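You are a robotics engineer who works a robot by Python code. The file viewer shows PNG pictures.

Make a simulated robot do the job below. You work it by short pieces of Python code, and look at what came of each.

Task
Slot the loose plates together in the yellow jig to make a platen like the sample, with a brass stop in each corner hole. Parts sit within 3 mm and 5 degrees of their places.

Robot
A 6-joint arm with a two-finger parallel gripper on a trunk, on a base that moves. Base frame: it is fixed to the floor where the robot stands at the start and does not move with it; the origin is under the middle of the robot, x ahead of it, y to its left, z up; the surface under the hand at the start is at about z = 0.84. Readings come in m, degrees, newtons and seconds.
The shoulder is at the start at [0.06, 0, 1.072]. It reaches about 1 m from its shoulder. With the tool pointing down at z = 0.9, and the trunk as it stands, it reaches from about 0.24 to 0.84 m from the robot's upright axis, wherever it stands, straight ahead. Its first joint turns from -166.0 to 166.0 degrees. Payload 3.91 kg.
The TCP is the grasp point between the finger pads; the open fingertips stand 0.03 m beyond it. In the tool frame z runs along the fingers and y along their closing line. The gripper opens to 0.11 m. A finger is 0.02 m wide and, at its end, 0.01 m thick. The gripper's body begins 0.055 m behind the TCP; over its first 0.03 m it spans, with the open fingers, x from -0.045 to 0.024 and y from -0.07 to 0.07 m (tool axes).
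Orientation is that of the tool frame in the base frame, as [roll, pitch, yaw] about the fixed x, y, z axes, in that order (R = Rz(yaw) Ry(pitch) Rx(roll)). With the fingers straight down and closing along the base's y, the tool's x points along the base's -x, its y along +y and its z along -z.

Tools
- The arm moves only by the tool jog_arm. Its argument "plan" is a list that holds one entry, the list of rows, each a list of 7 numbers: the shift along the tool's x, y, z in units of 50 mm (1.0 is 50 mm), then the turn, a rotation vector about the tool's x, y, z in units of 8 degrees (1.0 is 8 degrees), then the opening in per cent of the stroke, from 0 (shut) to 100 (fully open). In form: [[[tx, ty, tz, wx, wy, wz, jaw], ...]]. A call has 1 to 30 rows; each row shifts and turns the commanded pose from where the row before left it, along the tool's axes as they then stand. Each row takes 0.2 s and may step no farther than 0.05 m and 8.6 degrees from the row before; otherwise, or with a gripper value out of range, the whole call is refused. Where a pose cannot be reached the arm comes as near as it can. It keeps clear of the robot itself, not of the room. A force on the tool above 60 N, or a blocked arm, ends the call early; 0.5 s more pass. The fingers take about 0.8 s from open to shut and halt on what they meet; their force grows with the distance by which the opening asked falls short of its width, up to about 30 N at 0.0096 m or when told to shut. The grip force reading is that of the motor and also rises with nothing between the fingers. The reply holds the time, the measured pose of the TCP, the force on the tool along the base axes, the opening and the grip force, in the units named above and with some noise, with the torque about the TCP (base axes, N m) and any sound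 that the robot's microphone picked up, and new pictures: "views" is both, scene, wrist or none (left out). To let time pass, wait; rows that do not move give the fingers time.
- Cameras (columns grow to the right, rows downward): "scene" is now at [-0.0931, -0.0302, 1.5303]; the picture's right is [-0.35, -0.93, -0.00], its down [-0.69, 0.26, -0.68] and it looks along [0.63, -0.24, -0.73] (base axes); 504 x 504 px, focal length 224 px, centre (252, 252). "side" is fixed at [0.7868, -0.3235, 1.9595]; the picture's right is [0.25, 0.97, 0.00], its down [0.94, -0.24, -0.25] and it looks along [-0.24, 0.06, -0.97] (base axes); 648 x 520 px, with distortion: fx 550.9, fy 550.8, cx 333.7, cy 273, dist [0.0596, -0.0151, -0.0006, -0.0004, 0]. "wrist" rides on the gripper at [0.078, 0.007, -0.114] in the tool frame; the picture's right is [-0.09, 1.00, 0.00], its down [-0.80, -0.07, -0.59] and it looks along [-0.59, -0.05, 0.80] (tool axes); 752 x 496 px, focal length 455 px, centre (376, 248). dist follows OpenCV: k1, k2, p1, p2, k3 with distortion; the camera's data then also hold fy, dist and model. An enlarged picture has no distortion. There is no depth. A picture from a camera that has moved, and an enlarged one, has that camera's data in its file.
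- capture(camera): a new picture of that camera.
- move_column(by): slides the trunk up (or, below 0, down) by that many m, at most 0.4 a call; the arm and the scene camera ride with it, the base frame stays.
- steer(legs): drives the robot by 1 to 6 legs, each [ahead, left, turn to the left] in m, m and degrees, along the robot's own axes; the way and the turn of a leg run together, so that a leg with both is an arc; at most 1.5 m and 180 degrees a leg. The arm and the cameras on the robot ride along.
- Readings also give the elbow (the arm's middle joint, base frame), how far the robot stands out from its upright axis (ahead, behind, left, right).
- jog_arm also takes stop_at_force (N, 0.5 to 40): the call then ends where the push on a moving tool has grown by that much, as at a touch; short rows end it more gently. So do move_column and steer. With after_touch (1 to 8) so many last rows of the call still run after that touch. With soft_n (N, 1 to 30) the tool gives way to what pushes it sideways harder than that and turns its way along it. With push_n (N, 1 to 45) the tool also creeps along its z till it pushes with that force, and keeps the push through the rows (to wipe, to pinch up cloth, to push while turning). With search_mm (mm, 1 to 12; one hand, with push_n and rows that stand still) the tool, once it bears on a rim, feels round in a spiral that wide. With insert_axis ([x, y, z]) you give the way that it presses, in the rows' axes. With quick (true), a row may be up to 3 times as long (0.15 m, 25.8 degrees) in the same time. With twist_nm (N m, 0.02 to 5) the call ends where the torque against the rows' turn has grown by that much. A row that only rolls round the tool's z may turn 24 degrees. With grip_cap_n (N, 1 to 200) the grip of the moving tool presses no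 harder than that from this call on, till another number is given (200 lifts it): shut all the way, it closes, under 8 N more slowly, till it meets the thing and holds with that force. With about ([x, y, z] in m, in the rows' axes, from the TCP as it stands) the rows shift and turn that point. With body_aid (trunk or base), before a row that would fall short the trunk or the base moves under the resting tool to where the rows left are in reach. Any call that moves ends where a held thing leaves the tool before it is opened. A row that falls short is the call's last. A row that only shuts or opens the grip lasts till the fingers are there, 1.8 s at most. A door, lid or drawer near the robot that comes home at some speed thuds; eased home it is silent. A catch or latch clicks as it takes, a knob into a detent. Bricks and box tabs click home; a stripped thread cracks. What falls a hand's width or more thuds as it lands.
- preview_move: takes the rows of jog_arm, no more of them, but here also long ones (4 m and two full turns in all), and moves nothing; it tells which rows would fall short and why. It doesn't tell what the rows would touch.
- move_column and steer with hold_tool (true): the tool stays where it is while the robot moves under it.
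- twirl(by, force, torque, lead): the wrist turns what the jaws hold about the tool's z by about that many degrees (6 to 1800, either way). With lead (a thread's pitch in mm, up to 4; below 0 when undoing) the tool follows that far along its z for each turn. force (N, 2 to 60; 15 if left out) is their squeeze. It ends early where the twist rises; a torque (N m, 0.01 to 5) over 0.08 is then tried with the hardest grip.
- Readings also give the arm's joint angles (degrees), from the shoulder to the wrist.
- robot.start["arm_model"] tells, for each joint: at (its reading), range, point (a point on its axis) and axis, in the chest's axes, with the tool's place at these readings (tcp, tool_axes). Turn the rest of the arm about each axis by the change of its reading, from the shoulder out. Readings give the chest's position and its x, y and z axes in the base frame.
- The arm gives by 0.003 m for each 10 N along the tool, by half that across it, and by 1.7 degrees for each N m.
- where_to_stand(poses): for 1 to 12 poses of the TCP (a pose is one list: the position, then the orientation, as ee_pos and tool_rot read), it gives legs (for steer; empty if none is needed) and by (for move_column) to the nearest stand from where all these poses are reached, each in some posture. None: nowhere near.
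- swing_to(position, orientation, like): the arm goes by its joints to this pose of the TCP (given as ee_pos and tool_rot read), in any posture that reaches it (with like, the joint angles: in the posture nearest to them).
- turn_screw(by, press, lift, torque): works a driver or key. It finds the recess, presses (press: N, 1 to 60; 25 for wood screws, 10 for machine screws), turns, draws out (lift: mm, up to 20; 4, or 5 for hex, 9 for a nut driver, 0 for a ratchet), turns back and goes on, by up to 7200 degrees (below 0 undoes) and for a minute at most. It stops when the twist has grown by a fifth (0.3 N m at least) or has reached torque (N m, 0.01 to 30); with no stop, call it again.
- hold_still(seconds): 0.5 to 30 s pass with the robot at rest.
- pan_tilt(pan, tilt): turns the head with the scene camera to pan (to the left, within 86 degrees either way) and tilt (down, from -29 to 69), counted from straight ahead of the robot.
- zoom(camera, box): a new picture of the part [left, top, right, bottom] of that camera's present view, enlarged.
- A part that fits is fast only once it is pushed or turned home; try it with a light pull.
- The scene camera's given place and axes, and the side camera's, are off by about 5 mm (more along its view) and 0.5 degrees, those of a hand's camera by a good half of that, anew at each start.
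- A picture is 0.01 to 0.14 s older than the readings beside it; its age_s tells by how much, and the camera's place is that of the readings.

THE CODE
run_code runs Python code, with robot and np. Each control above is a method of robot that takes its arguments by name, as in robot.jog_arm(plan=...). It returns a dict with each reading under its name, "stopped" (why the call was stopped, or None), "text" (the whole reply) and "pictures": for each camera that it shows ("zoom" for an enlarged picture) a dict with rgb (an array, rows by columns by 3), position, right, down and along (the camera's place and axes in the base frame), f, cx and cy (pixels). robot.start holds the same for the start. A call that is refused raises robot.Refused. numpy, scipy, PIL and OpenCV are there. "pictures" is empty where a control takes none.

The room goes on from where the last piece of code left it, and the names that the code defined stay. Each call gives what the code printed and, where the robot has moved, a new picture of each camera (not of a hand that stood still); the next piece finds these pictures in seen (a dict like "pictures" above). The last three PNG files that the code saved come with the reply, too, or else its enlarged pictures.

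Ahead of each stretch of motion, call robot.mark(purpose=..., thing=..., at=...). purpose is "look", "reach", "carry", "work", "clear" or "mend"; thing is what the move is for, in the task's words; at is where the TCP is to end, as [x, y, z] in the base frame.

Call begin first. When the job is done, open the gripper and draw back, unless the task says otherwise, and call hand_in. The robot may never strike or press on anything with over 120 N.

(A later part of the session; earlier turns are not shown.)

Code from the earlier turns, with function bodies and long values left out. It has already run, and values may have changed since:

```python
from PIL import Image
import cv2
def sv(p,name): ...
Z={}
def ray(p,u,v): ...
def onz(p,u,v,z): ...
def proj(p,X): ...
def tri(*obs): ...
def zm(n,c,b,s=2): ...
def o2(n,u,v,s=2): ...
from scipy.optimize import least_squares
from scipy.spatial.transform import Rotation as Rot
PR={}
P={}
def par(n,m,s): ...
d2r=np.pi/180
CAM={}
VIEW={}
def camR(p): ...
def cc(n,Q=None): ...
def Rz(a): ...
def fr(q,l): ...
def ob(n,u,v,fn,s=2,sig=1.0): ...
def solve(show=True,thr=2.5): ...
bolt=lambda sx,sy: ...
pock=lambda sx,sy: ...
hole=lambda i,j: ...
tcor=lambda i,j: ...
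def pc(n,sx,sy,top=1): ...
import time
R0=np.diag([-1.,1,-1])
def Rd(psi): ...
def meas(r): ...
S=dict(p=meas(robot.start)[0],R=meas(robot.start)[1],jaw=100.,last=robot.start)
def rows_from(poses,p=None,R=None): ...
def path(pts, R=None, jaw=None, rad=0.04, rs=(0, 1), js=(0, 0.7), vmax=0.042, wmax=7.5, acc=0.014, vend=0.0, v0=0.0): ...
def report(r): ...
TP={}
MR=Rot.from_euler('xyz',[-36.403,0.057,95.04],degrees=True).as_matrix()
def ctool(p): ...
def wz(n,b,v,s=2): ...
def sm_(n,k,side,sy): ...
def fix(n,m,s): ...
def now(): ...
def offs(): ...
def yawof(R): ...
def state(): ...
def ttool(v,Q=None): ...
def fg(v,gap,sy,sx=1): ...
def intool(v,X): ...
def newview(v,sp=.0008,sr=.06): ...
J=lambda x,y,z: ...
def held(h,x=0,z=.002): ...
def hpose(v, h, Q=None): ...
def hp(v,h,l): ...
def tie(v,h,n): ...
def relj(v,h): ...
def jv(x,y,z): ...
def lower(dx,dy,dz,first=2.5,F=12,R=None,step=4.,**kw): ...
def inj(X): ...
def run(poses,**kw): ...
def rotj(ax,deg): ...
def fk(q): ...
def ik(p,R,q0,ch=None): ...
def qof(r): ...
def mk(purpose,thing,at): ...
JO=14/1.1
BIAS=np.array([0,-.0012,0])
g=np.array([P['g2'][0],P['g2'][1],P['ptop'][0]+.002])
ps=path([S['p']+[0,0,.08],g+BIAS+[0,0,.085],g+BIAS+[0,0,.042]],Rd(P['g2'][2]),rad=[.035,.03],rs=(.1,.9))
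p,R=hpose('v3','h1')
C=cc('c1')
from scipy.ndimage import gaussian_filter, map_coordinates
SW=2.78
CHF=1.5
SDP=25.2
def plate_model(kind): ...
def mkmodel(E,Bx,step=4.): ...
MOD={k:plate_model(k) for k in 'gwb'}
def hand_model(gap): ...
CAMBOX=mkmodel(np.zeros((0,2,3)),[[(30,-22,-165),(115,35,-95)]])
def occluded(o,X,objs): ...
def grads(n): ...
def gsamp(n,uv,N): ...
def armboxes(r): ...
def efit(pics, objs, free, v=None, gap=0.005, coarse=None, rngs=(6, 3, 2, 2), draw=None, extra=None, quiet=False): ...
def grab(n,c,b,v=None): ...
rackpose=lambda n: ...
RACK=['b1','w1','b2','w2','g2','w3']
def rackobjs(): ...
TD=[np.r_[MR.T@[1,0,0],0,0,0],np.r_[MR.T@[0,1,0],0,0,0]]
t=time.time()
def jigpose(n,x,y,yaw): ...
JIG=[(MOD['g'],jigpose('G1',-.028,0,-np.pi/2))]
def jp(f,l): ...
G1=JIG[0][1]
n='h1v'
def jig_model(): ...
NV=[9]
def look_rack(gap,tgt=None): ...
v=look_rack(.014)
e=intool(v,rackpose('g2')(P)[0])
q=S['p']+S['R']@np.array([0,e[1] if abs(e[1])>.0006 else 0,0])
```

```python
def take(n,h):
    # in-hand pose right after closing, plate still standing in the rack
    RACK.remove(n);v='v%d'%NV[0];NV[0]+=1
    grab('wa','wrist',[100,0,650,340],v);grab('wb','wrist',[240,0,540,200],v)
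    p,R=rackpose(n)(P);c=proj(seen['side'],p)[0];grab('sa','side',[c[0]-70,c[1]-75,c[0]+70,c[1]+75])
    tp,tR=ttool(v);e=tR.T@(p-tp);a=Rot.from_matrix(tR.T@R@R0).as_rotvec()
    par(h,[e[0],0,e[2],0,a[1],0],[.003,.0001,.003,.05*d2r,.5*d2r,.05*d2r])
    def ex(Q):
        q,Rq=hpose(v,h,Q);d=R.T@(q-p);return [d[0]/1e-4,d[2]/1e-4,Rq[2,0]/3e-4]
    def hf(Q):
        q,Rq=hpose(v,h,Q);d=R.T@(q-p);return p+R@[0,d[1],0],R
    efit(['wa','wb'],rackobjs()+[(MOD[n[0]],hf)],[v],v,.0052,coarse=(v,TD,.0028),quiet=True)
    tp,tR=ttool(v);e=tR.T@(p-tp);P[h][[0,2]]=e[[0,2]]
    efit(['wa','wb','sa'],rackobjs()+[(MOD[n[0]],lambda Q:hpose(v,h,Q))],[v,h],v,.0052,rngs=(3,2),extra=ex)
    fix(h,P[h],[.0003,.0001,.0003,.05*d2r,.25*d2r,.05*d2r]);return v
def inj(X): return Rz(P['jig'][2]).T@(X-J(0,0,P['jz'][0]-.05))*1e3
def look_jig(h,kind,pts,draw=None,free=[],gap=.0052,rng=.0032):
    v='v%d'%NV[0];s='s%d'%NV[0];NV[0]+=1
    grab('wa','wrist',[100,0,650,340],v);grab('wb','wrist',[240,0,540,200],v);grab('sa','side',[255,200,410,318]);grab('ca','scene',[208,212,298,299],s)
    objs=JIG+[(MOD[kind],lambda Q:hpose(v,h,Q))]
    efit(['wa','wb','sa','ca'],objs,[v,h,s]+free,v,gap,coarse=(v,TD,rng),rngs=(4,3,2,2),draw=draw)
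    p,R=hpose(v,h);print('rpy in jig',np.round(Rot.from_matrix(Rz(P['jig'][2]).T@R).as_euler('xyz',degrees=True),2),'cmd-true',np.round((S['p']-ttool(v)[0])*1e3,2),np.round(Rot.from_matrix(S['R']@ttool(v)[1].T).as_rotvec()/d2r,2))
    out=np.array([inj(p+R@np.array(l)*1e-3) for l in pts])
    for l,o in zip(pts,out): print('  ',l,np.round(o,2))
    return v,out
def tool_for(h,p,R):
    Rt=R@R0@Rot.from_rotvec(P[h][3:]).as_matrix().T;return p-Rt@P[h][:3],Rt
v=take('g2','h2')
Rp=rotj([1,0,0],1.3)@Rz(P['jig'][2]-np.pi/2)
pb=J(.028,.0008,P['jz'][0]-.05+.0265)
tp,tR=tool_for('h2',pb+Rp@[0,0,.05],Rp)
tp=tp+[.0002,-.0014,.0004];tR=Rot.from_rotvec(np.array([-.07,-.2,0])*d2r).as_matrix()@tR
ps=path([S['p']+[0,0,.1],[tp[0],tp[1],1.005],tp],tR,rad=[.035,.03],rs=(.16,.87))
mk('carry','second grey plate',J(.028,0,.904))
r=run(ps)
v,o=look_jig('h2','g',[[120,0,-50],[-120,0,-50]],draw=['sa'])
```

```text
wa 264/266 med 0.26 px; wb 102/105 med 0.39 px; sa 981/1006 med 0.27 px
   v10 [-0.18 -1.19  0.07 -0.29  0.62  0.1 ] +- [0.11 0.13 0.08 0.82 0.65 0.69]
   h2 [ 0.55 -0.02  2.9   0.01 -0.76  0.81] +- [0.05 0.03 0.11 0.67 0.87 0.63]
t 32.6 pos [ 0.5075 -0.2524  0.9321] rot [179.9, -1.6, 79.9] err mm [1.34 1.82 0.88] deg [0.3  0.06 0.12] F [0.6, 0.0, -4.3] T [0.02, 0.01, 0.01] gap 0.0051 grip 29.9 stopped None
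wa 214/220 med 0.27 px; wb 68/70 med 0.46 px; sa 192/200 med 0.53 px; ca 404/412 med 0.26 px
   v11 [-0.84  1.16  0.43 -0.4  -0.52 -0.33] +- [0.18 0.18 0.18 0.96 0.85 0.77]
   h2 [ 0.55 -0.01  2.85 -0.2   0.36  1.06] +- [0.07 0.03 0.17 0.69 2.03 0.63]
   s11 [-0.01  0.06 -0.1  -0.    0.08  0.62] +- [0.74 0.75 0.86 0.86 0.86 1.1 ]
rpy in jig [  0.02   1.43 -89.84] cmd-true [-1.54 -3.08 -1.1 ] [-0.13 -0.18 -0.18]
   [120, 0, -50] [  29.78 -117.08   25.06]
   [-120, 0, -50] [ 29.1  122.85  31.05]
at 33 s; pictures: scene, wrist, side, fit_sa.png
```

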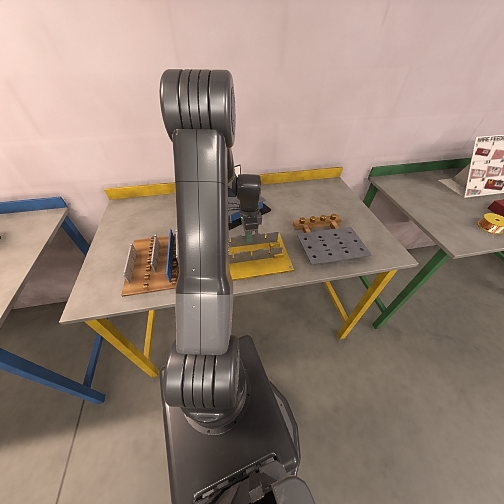

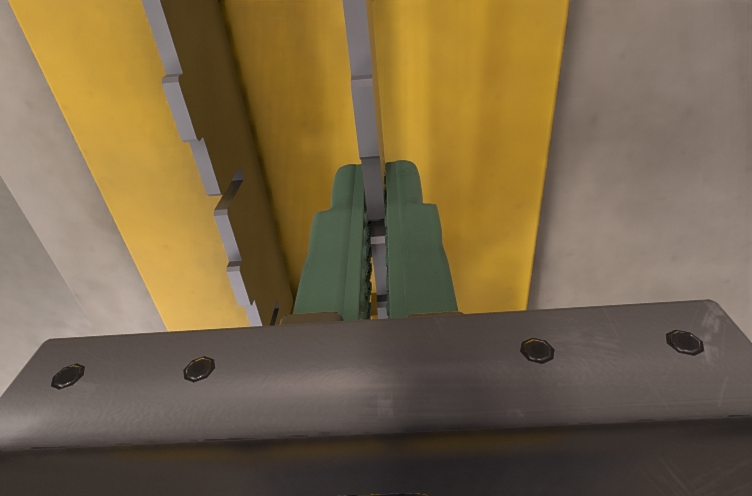

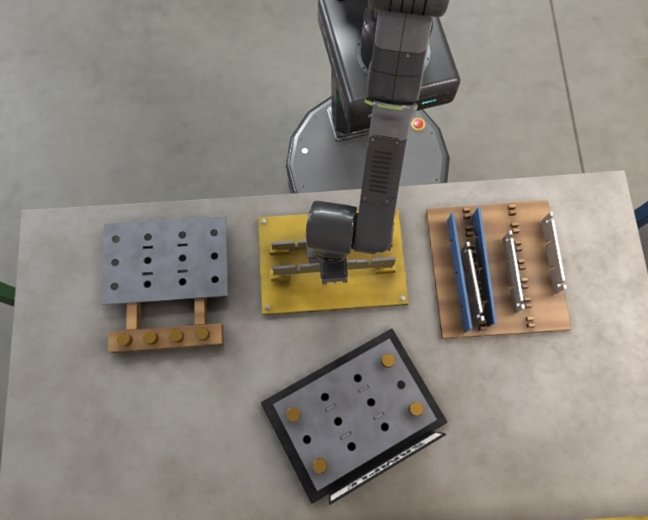

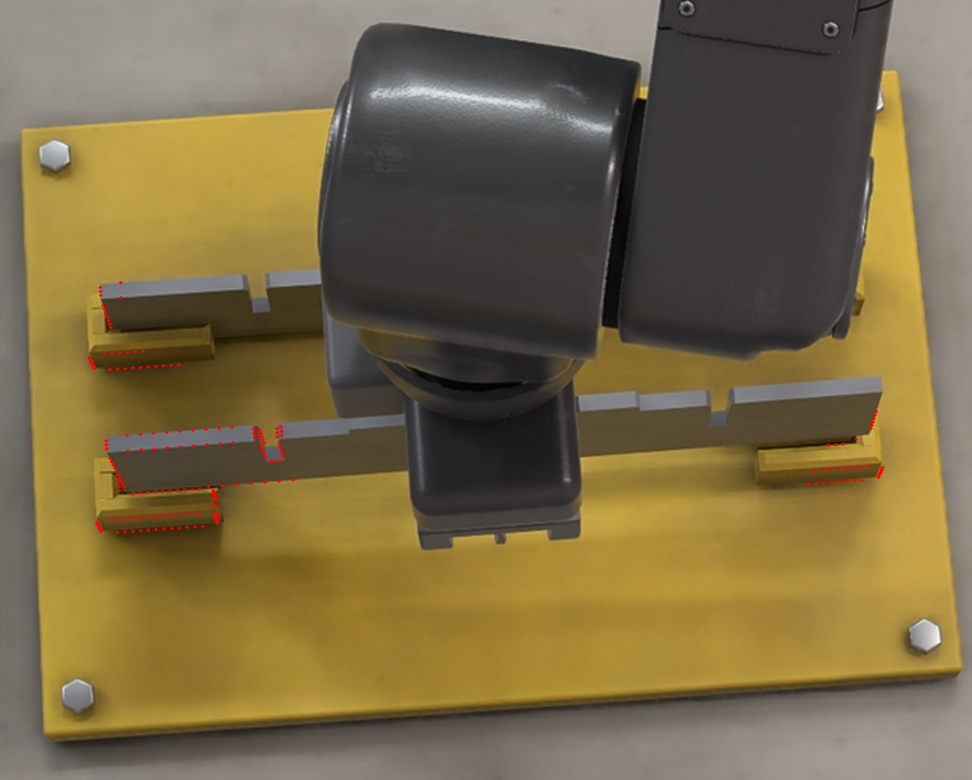

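```python
def armboxes(r):
    el=np.array(r['elbow']);p,R=meas(r);w=p-R[:,2]*.205;sh=np.array(r['chest position'])+np.array(r['chest axes'][0])*.06;out=[]
    for a,b,x0,x1,ry in [(el,w,28,92,36),(sh,el,-65,65,65)]:
        z=(b-a)/np.linalg.norm(b-a);x=np.cross([0,0,1],z);x/=np.linalg.norm(x)
        out.append((mkmodel(np.zeros((0,2,3)),[[(x0,-ry,-40),(x1,ry,np.linalg.norm(b-a)*1e3+25)]]),(a,np.stack([x,np.cross(z,x),z],1))))
    return out
def hand_model(gap):
    g=gap*500
    return mkmodel(np.zeros((0,2,3)),[[(-11,g-.3,-56),(11,g+16,31)],[(-11,-g-16,-56),(11,-g+.3,31)],[(-12,g,-60),(12,g+17,-45)],[(-12,-g-17,-60),(12,-g,-45)],[(-26,-60,-115),(26,60,-52)],[(-49,-24,-115),(0,24,-52)],[(-43,-43,-245),(43,43,-116)]])
def jig_model():
    E=[];Bx=[[(-105,-150,-62),(105,150,-50)]]
    for sx in (-1,1):
        for sy in (-1,1):
            for s in (-1,1):
                x0,x1=sx*28+s*2.85,sx*28+s*9.85;y0,y1=sy*89.4,sy*127.35
                Bx.append([np.minimum([x0,y0,-50],[x1,y1,-31]),np.maximum([x0,y0,-50],[x1,y1,-32])])
                for x in (x0,x1):
                    E+=[[(x,y0,-32),(x,y1 if x==x1 else sy*120,-32)]]
                E+=[[(x1,y0,-50),(x1,y1,-50)]]
                Bx.append([np.minimum([x0+2*s,y0+2*sy,-50],[x1-2*s,y1-2*sy,-30]),np.maximum([x0+2*s,y0+2*sy,-50],[x1-2*s,y1-2*sy,-30])])
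            E.append([(sx*28-2.75,sy*120.3,-32),(sx*28+2.75,sy*120.3,-32)])
    return mkmodel(E,Bx,2.5)
JIG[0]=(jig_model(),JIG[0][1])
v,o=look_jig('h2','g',[[120,0,-50],[-120,0,-50]])
dx=28-o[:,0].mean();dy=-119.5-o[0,1];R=rotj([0,0,1],-.12)@S['R']
ps=[(S['p']+jv(dx,dy,-2.5),R,0),(S['p']+jv(dx,dy,-5.5),R,0),(S['p']+jv(dx,dy,16.3-o[0,2]),R,0)];ps+=[ps[-1]]*2
r=run(ps,stop_at_force=8)
v,o=look_jig('h2','g',[[120,0,-50],[-120,0,-50]],draw=['sa'])
```

```text
wa 215/220 med 0.27 px; wb 68/70 med 0.48 px; sa 258/271 med 0.25 px; ca 374/376 med 0.25 px
   v12 [-0.83  1.16  0.39 -0.41 -0.47 -0.4 ] +- [0.18 0.18 0.17 0.96 0.84 0.76]
   h2 [ 0.55 -0.01  2.83 -0.18  0.11  1.06] +- [0.07 0.03 0.17 0.68 2.   0.63]
   s12 [0.02 0.07 0.18 0.1  0.06 0.48] +- [0.75 0.74 0.83 0.85 0.88 1.01]
rpy in jig [  0.02   1.42 -89.83] cmd-true [-1.56 -3.09 -1.14] [-0.13 -0.18 -0.18]
   [120, 0, -50] [  29.81 -117.07   25.14]
   [-120, 0, -50] [ 29.11 122.85  31.07]
t 33.7 pos [ 0.505  -0.2539  0.9247] rot [180.0, -0.9, 79.8] err mm [0.7  2.45 2.32] deg [-0.37  0.28  0.14] F [-0.3, 3.1, -0.8] T [-0.31, 0.04, -0.06] gap 0.0052 grip 30.2 stopped None
  > mean force: [0.34, 2.55, -0.96]
wa 207/213 med 0.28 px; wb 66/68 med 0.48 px; sa 254/268 med 0.27 px; ca 336/341 med 0.25 px
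   v13 [-0.58  0.43 -0.44 -0.2  -0.12 -0.37] +- [0.17 0.17 0.17 0.96 0.85 0.78]
   h2 [ 0.67  0.02  2.75 -0.08 -1.89  1.15] +- [0.07 0.03 0.16 0.68 2.1  0.64]
   s13 [-0.06  0.05  0.26  0.23 -0.04  0.54] +- [0.76 0.75 0.87 0.86 0.88 1.04]
rpy in jig [  0.02   0.76 -90.  ] cmd-true [-0.77 -2.48 -1.36] [ 0.4  -0.27 -0.14]
   [120, 0, -50] [  27.36 -120.76   17.97]
   [-120, 0, -50] [ 27.36 119.22  21.14]
at 34 s; pictures: scene, wrist, side, fit_sa.png
```

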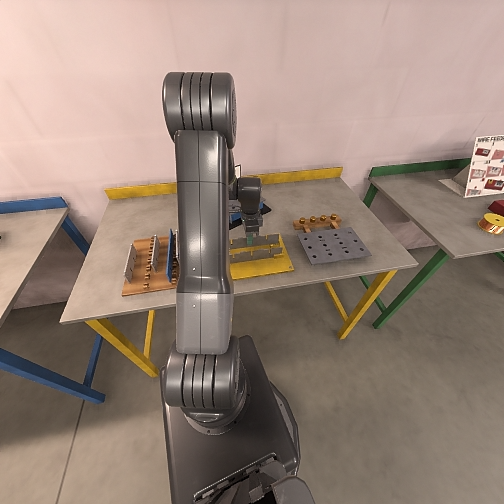

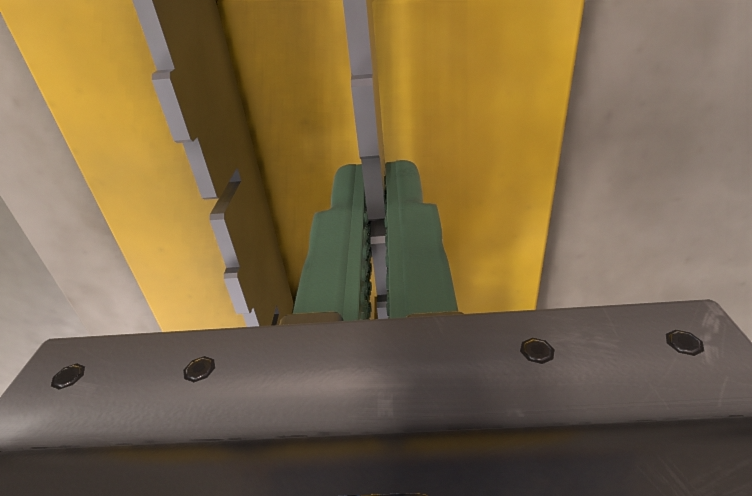

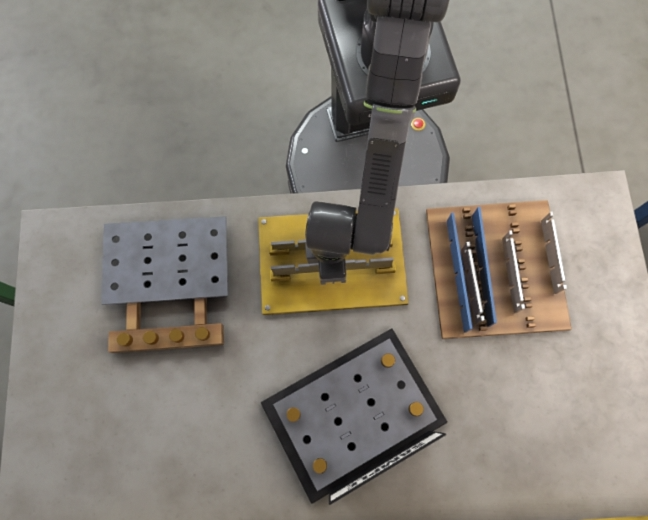

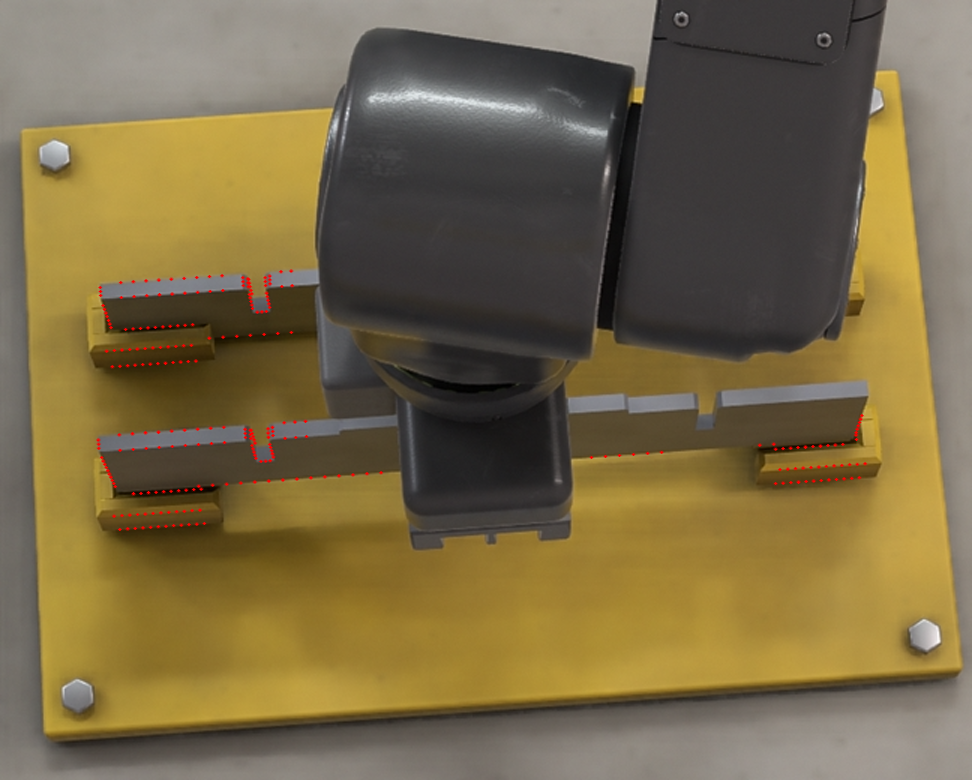

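```python
def nudge(dx,dy,dz,R=None,F=10):
    a=S['p']+jv(dx,dy,dz);return run([(a,S['R'] if R is None else R,S['jaw'])]*3,stop_at_force=F)
r=nudge(.6,.9,-.5)
v,o=look_jig('h2','g',[[120,0,-50],[-120,0,-50]])
```

```text
t 34.5 pos [ 0.5049 -0.2545  0.921 ] rot [179.9, -1.5, 79.8] err mm [-0.15  1.07 -0.88] deg [0.21 0.08 0.14] F [0.9, -1.0, -5.4] T [0.07, -0.05, 0.0] gap 0.0051 grip 29.6 stopped None
  > mean force: [-0.02, 0.36, -5.15]
wa 204/213 med 0.26 px; wb 65/68 med 0.48 px; sa 251/263 med 0.25 px; ca 338/345 med 0.25 px
   v14 [ 0.22 -0.31 -0.23 -0.13 -0.16 -0.18] +- [0.17 0.17 0.16 0.97 0.85 0.78]
   h2 [ 0.71  0.02  2.77 -0.11 -3.66  1.24] +- [0.07 0.03 0.16 0.68 2.04 0.63]
   s14 [0.15 0.03 0.42 0.19 0.12 0.56] +- [0.76 0.75 0.87 0.86 0.88 1.04]
rpy in jig [  0.05   1.28 -89.89] cmd-true [-0.24 -1.65  0.67] [-0.21 -0.13 -0.25]
   [120, 0, -50] [  27.83 -120.22   14.34]
   [-120, 0, -50] [ 27.38 119.72  19.71]
at 35 s; pictures: scene, wrist, side, 111_zoom.png, 112_zoom.png, 113_zoom.png
```

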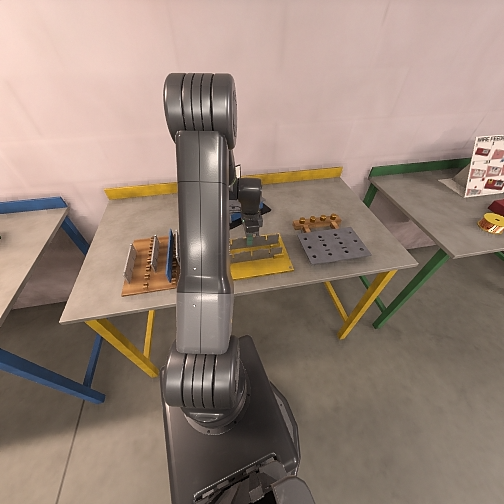

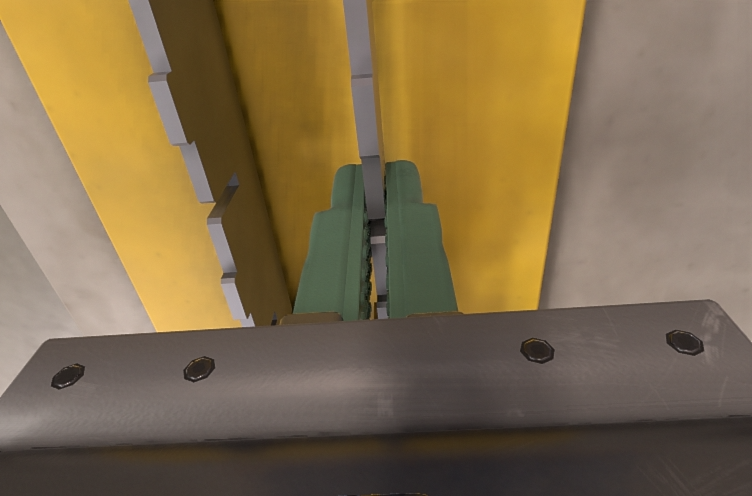

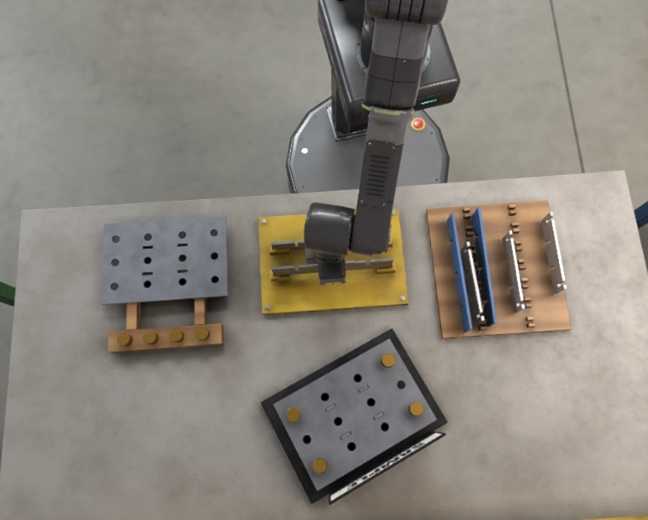

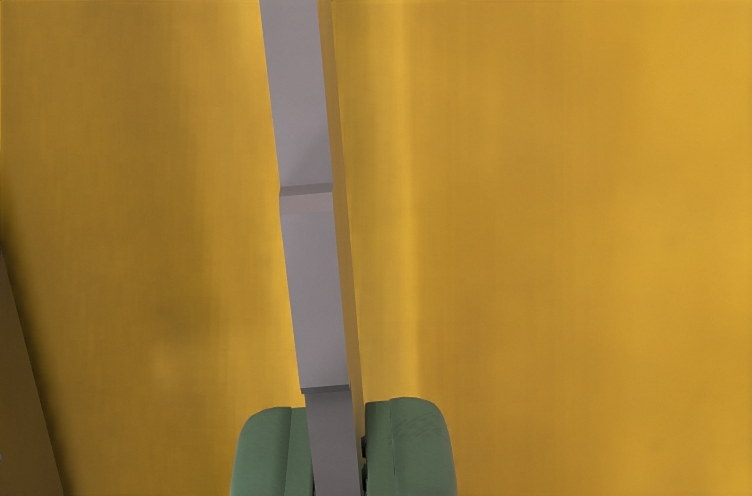

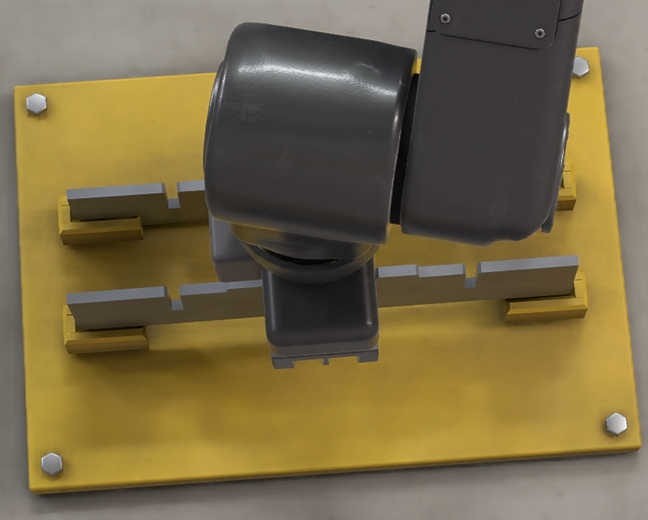

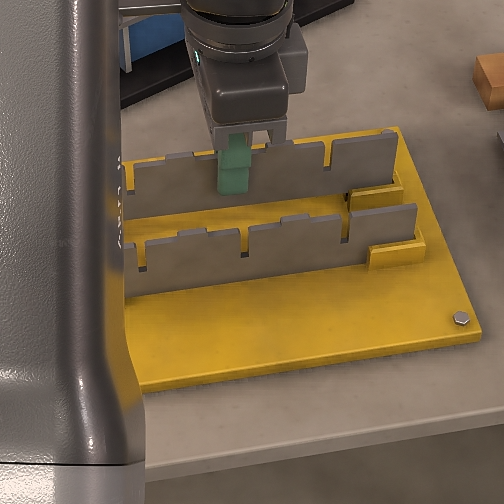

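```python
def small(n='sa'): Image.fromarray(Z[n]['rgb']).save('view.png')
def seat(steps,ax=(1,0,0),F=14,yaw=0):
    c=S['p']+[0,0,-.052];ps=[]
    for a,dx,dy,dz in steps:
        Rr=rotj(ax,a)@rotj([0,0,1],yaw);ps.append((c+Rr@(S['p']-c)+jv(dx,dy,dz),Rr@S['R'],S['jaw']))
    return run(ps+[ps[-1]]*2,stop_at_force=F)
r=seat([(-.2,.35,0,-1.5),(-.5,.35,0,-4.5),(-.9,.35,.1,-8.5),(-1.2,.35,.1,-12.5),(-1.3,.35,.1,-16.5),(-1.3,.35,.1,-19.3)],yaw=-.1)
v,o=look_jig('h2','g',[[120,0,-50],[-120,0,-50]]);small()
```

```text
t 36.4 pos [ 0.506  -0.2519  0.9038] rot [179.9, -0.4, 79.9] err mm [0.38 2.47 1.23] deg [0.4  0.04 0.33] F [1.0, -3.5, -1.4] T [0.23, -0.1, 0.07] gap 0.0051 grip 30.1 stopped None
  > mean force: [1.17, -3.75, -1.35]
wa 187/191 med 0.27 px; wb 59/61 med 0.49 px; sa 246/252 med 0.25 px; ca 329/338 med 0.25 px
   v15 [-0.61  1.12  0.09 -0.38  0.08 -0.47] +- [0.17 0.15 0.17 0.97 0.89 0.82]
   h2 [ 0.69  0.01  2.8  -0.31 -3.03  0.85] +- [0.07 0.03 0.17 0.69 2.26 0.66]
   s15 [ 0.02  0.08  0.25  0.17 -0.05  0.17] +- [0.75 0.75 0.86 0.87 0.88 1.06]
rpy in jig [  0.18   0.13 -90.05] cmd-true [ 0.02 -2.24 -1.69] [-0.3   0.   -0.17]
   [120, 0, -50] [  27.62 -119.52   -0.26]
   [-120, 0, -50] [ 27.81 120.48   0.28]
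at 36 s; pictures: scene, wrist, side, view.png
```

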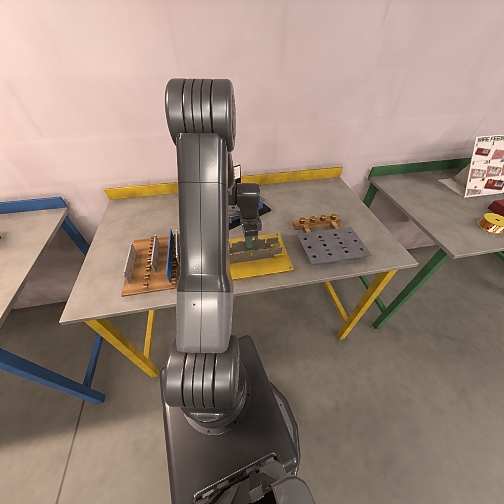

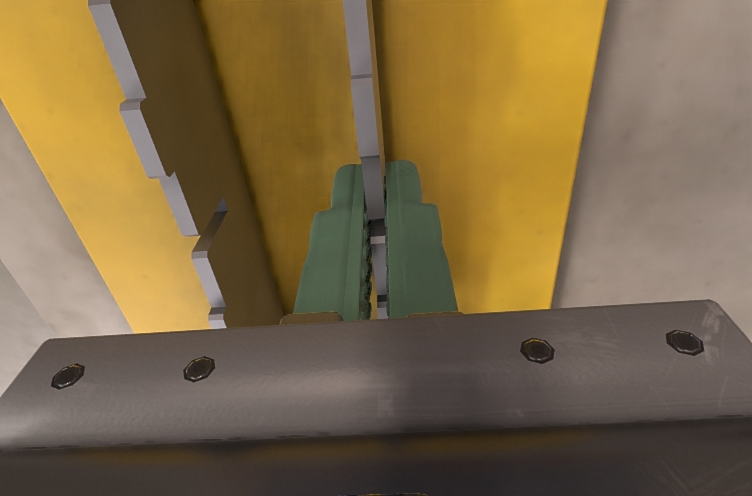

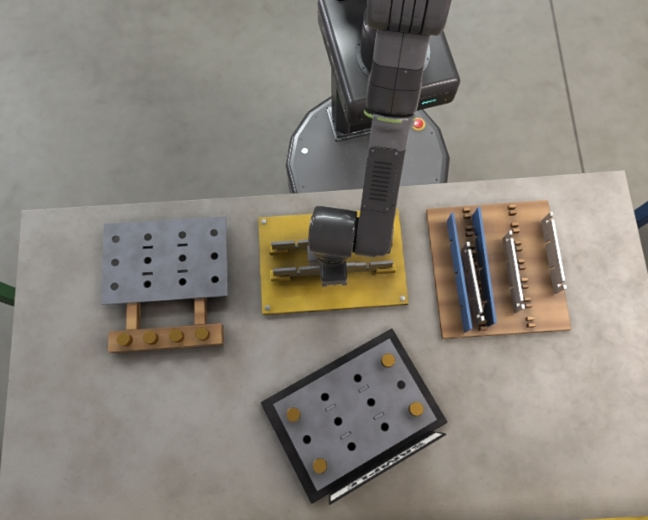

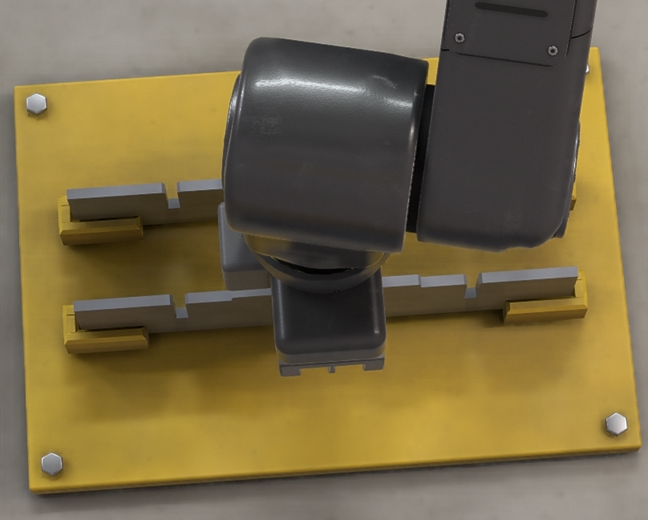

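```python
q=S['p']+jv(0,-1.4,0)
r=run([(q,S['R'],0)])
def release(thing,jaw=JO,dz=0.001):
    q=S['p']+[0,0,dz];mk('clear',thing,q);return run([(q,S['R'],jaw),(q,S['R'],jaw)])
release('second grey plate')
JIG.append((MOD['g'],jigpose('G2',.028,0,-np.pi/2)))
def reach(n,thing,jaw,off=0,hover=0.,dz=.002):
    g=fr(P[n],[off,0,P['ptop'][0]+dz]);mk('reach',thing,g);b=np.array([0,-.0016,0])
    R=Rot.from_rotvec(np.array([.18,-.1,0])*d2r).as_matrix()@Rd(P[n][2])
    return run(path([S['p']+[0,0,.075],g+b+[0,0,.08],g+b+[0,0,hover]],R,jaw=jaw,rad=[.035,.03],rs=(.1,.8),js=(.1,.6),acc=.012))
def grip(n,off=0):
    v=look_rack(S['last']['finger_gap']);e=intool(v,fr(P[n],[off,0,P['ptop'][0]]));print('plate in tool',e*1e3)
    assert abs(e[1])<.003
    c=abs(e[1])>.0007;q=S['p']+S['R']@np.array([0,e[1] if c else 0,0])
    return run(([(q,S['R'],S['jaw'])] if c else [])+[(q,S['R'],0)])
def look_frame(free,draw=None):
    s='s%d'%NV[0];NV[0]+=1
    grab('sa','side',[255,200,410,318]);grab('ca','scene',[208,212,298,299],s)
    efit(['sa','ca'],JIG,[s]+free,rngs=(3,2,2),draw=draw)
r=reach('w3','first white plate',18/1.1)
r=grip('w3');v=take('w3','h3')
look_frame(['G1','G2']);small()
```

```text
t 36.7 pos [ 0.506  -0.2519  0.9038] rot [179.9, -0.4, 79.8] err mm [0.63 3.85 1.23] deg [0.4  0.04 0.23] F [1.2, -2.2, -0.8] T [0.15, -0.08, 0.02] gap 0.0051 grip 30.4 stopped None
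t 38.8 pos [ 0.5059 -0.2545  0.9031] rot [180.0, -0.5, 79.8] err mm [ 0.53  1.25 -0.47] deg [0.52 0.12 0.23] F [0.7, 0.7, 0.3] T [-0.02, 0.03, 0.01] gap 0.0138 grip 0.1 stopped None
t 44.0 pos [0.5836 0.1927 0.9014] rot [179.7, -0.1, 169.6] err mm [-0.32  3.04  0.1 ] deg [ 0.13  0.14 -0.17] F [-0.4, 0.2, 0.8] T [-0.05, 0.02, -0.01] gap 0.0169 grip 0.1 stopped None
wa 121/121 med 0.25 px; wb 41/41 med 0.27 px
   v16 [ 0.77 -1.32 -0.49  0.32 -0.27 -0.41] +- [0.1  0.21 0.18 1.   0.68 0.76]
cmd-true [ 0.59 -4.62 -0.17] [ 0.05 -0.1  -0.05]
plate in tool [-1.1185 -2.8758  2.1584]
t 44.7 pos [0.5814 0.1901 0.9009] rot [179.8, -0.1, 169.6] err mm [-2.01  3.27 -0.39] deg [ 0.03  0.16 -0.17] F [-0.1, -0.1, -0.2] T [-0.04, -0.13, 0.0] gap 0.0048 grip 30.6 stopped None
wa 85/86 med 0.26 px; wb 37/37 med 0.62 px; sa 731/754 med 0.25 px
   v17 [ 0.39  0.89 -0.65 -0.35 -0.17 -0.06] +- [0.2  0.22 0.27 1.   0.94 0.93]
   h3 [-1.04 -0.02  0.79 -0.83 -0.38  0.04] +- [0.16 0.04 0.29 0.76 1.04 0.75]
sa 720/742 med 0.25 px; ca 712/741 med 0.26 px
   s18 [0.12 0.2  0.4  0.38 0.11 0.14] +- [0.74 0.73 0.57 0.83 0.86 0.6 ]
   G1 [ 0.41 -0.21  0.01 -3.   -0.02  0.01] +- [0.05 0.07 0.05 2.41 0.34 0.83]
   G2 [ 0.41 -0.24 -0.01 -0.39 -0.01  0.18] +- [0.05 0.07 0.05 2.36 0.34 0.79]
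at 45 s; pictures: scene, wrist, side, view.png
```

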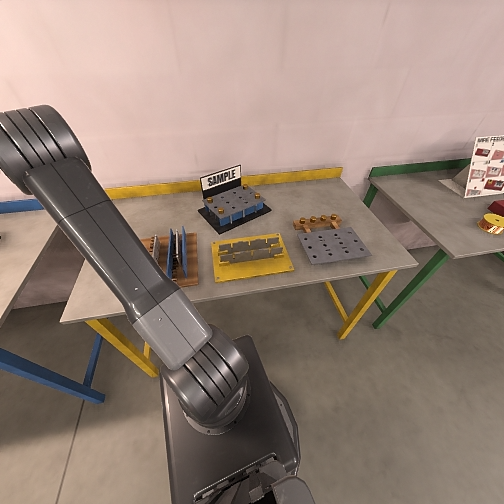

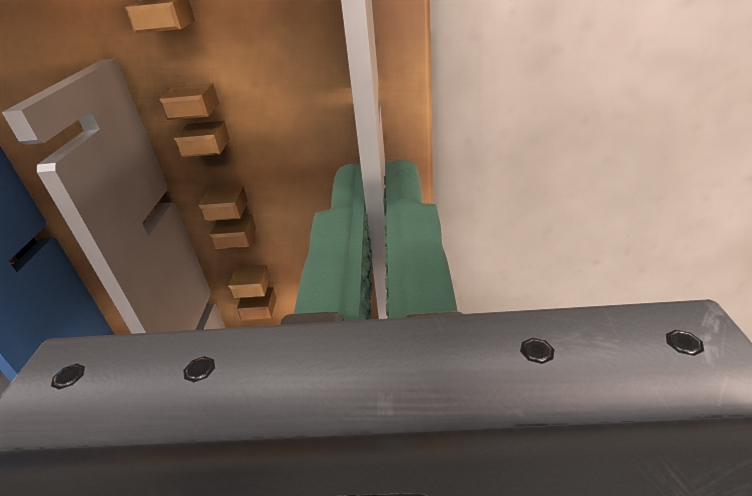

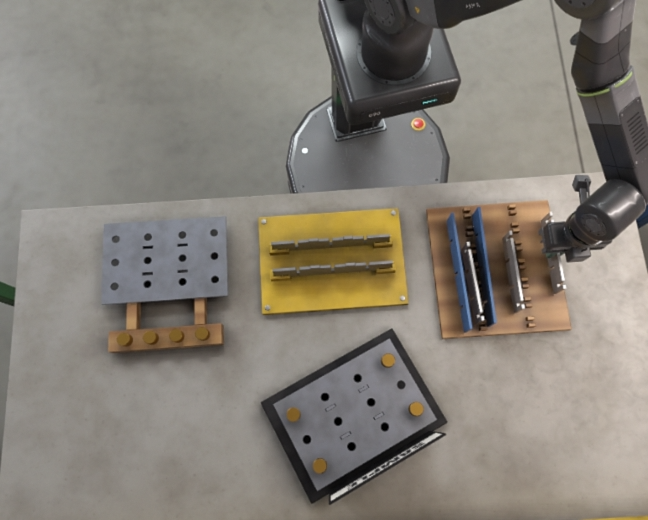

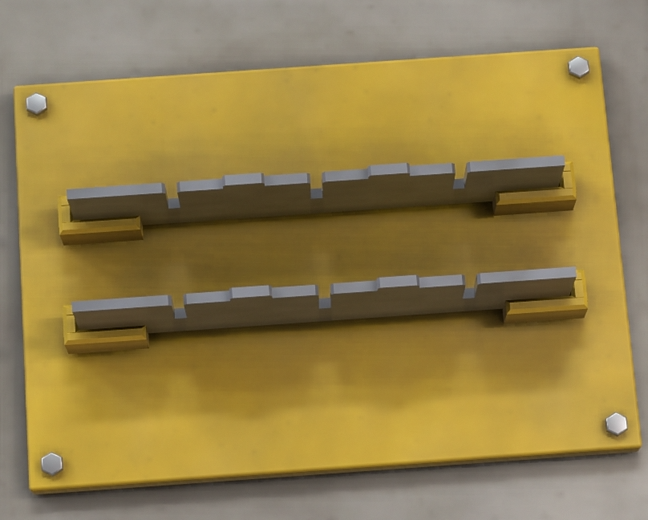

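```python
def carry(h,x,y,zb,yaw,thing,b=(-.0006,-.0022,0),rb=(0,-.1,0),rs=(.16,.87),tilt=None):
    Rp=Rz(P['jig'][2]+yaw)
    if tilt is not None: Rp=tilt@Rp
    tp,tR=tool_for(h,J(x*1e-3,y*1e-3,P['jz'][0]-.05+zb*1e-3)+Rp@[0,0,.05],Rp)
    mk('carry',thing,tp-[0,0,zb*1e-3])
    tp=tp+b;tR=Rot.from_rotvec(np.array(rb)*d2r).as_matrix()@tR
    return run(path([S['p']+[0,0,.1],[tp[0],tp[1],1.008],tp],tR,rad=[.035,.03],rs=rs,acc=.012))
WP=[[-28,0,-50],[28,0,-50],[0,0,-25]]
r=carry('h3',-.2,-70.4,54,0,'first white plate')
v,o=look_jig('h3','w',WP,draw=['wa'])
```

```text
t 49.7 pos [ 0.4614 -0.3159  0.9549] rot [-179.9, 0.1, 169.7] err mm [-2.8   2.23 -1.34] deg [-0.07 -0.01 -0.04] F [0.3, 0.3, -2.8] T [-0.01, 0.02, 0.03] gap 0.0049 grip 30.7 stopped None
wa 386/395 med 0.26 px; wb 211/220 med 0.48 px; sa 594/622 med 0.25 px; ca 306/310 med 0.25 px
   v19 [-0.48 -0.48 -1.44 -0.6   0.94 -0.04] +- [0.15 0.13 0.1  0.6  0.74 0.44]
   h3 [-1.33 -0.01  1.02 -1.02 -1.87  0.81] +- [0.14 0.03 0.22 0.72 3.3  0.66]
   s19 [ 0.15 -0.15  0.08  0.   -0.02  0.01] +- [0.71 0.74 0.9  0.85 0.84 1.21]
rpy in jig [-0.07 -0.28 -0.  ] cmd-true [ 2.32 -2.25  0.11] [ 0.12  0.08 -0.04]
   [-28, 0, -50] [-30.54 -70.93  53.53]
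   [28, 0, -50] [ 25.46 -70.93  53.8 ]
   [0, 0, -25] [ -2.66 -70.9   78.66]
at 50 s; pictures: scene, wrist, side, fit_wa.png
```

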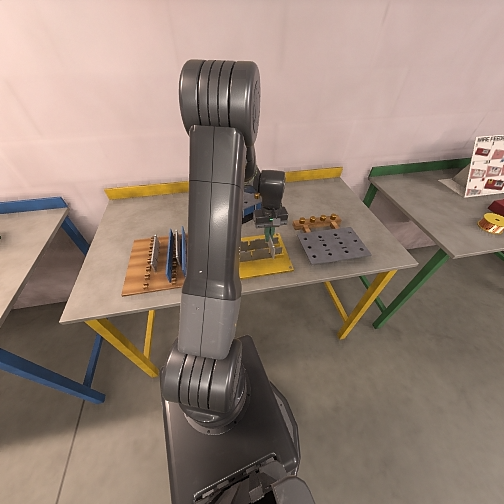

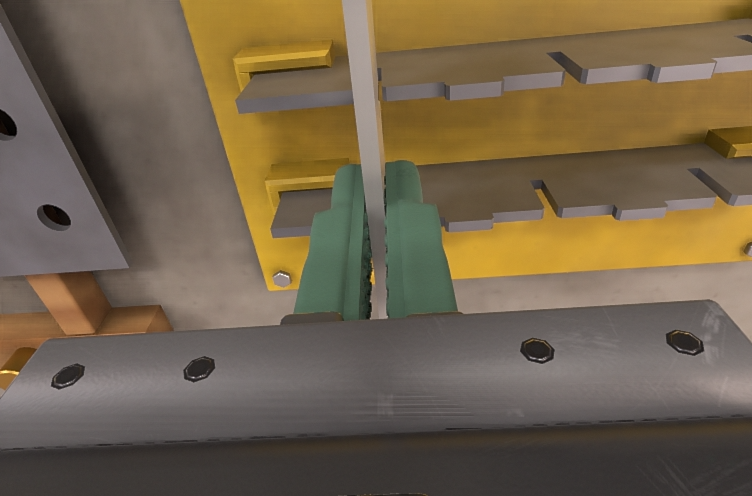

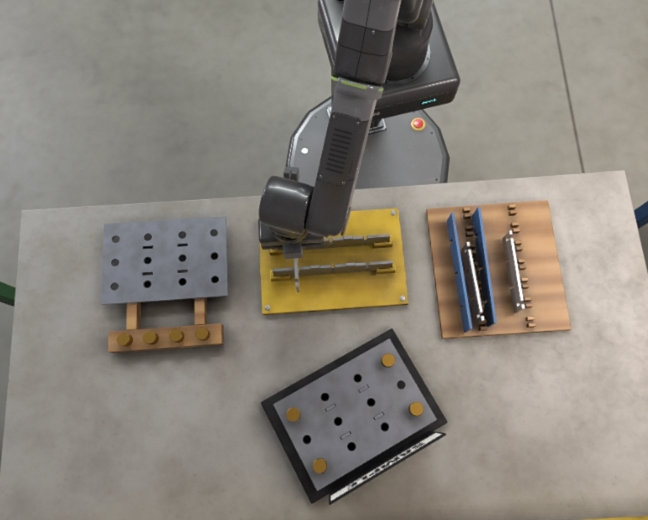

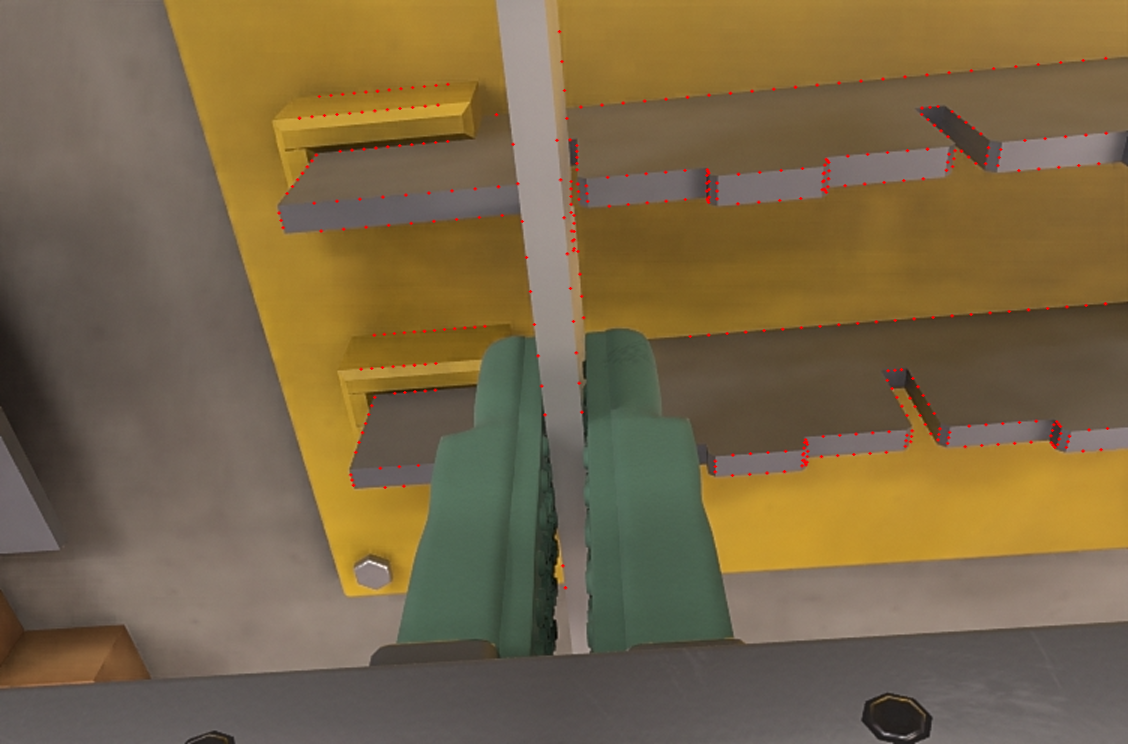

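```python
def lower(dx,dy,dz,first=2.,F=10,R=None,step=5.,**kw):
    R=S['R'] if R is None else R
    a=S['p']+jv(dx,dy,-first);n=int(np.ceil((dz-first)/step))
    ps=[(a,R,S['jaw'])]+[(a+jv(0,0,-(dz-first)*(i+1)/n),R,S['jaw']) for i in range(n)]
    return run(ps+[ps[-1]]*kw.pop('hold',0),stop_at_force=F,**kw)
r=lower(1.8,.4,24.5,first=1.5)
v,o=look_jig('h3','w',WP);small()
```

```text
t 51.3 pos [ 0.4657 -0.3173  0.9314] rot [-179.9, 0.1, 169.7] err mm [-0.34  0.75 -0.34] deg [-0.07 -0.01 -0.04] F [0.9, -0.6, -2.6] T [-0.02, 0.02, 0.01] gap 0.0049 grip 29.5 stopped None
wa 355/369 med 0.26 px; wb 179/183 med 0.49 px; sa 562/592 med 0.25 px; ca 269/271 med 0.25 px
   v20 [-0.54 -0.91 -1.   -0.4   1.22 -0.06] +- [0.13 0.11 0.1  0.59 0.78 0.46]
   h3 [-1.33  0.    0.93 -0.93 -0.84  0.72] +- [0.14 0.03 0.22 0.72 3.32 0.65]
   s20 [ 0.18 -0.03  0.14  0.06  0.07 -0.03] +- [0.74 0.75 0.93 0.86 0.87 1.22]
rpy in jig [-0.11 -0.21 -0.  ] cmd-true [ 0.39 -1.78  0.34] [ 0.14  0.06 -0.04]
   [-28, 0, -50] [-26.82 -70.67  28.93]
   [28, 0, -50] [ 29.18 -70.67  29.13]
   [0, 0, -25] [  1.09 -70.62  54.03]
at 51 s; pictures: scene, wrist, side, view.png
```

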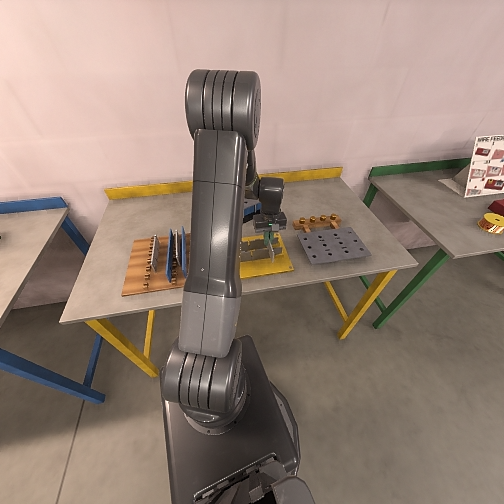

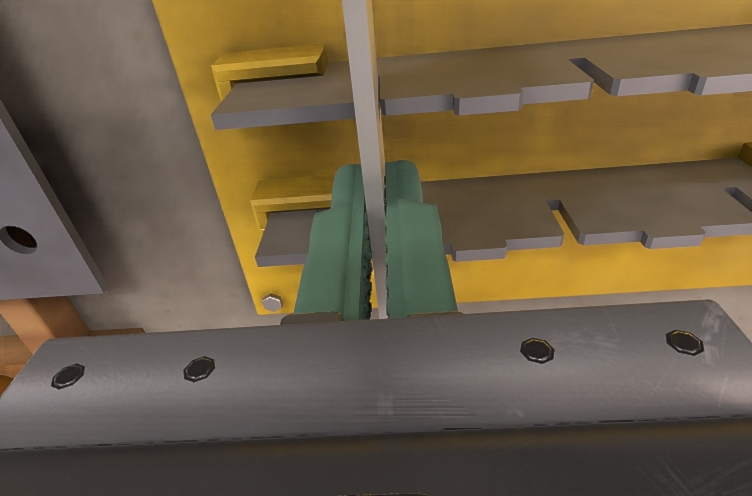

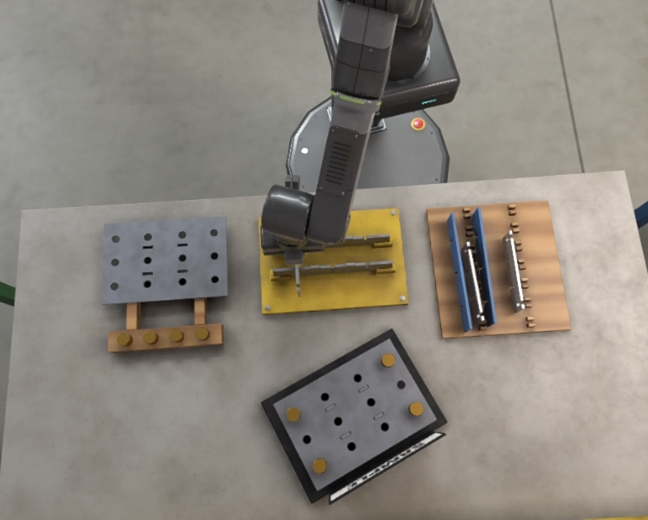

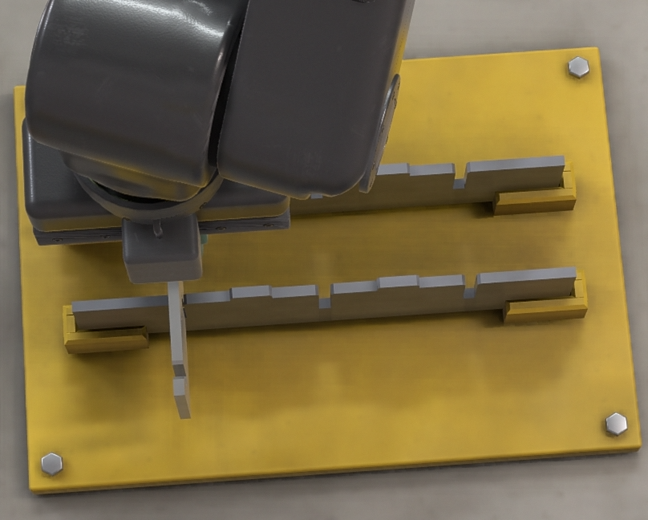

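```python
r=lower(-1.4,.3,32,first=1.5,F=14,hold=2)
v,o=look_jig('h3','w',WP);small()
```

```text
t 53.5 pos [ 0.465  -0.3149  0.903 ] rot [-179.8, 0.0, 169.9] err mm [0.28 2.61 3.26] deg [-0.15  0.11  0.16] F [0.9, -2.6, 7.2] T [0.07, 0.31, -0.07] gap 0.0049 grip 29.7 stopped None
  > mean force: [0.65, -2.72, 5.45]
wa 258/265 med 0.27 px; wb 113/119 med 0.51 px; sa 495/533 med 0.50 px; ca 186/188 med 0.25 px
   v21 [-0.73 -0.52 -0.93  0.25  0.83 -0.12] +- [0.11 0.09 0.11 0.66 0.8  0.53]
   h3 [-1.23  0.09  0.83 -1.11  1.61 -0.68] +- [0.16 0.04 0.24 0.76 3.54 0.71]
   s21 [ 0.43 -0.06  0.05  0.27  0.57 -0.18] +- [0.76 0.76 0.96 0.88 0.89 1.25]
rpy in jig [-0.14 -0.09  0.13] cmd-true [ 0.22 -2.13 -2.88] [ 0.19  0.08 -0.08]
   [-28, 0, -50] [-28.32 -69.99   0.29]
   [28, 0, -50] [ 27.68 -69.87   0.38]
   [0, 0, -25] [ -0.36 -69.87  25.34]
at 54 s; pictures: scene, wrist, side, view.png
```

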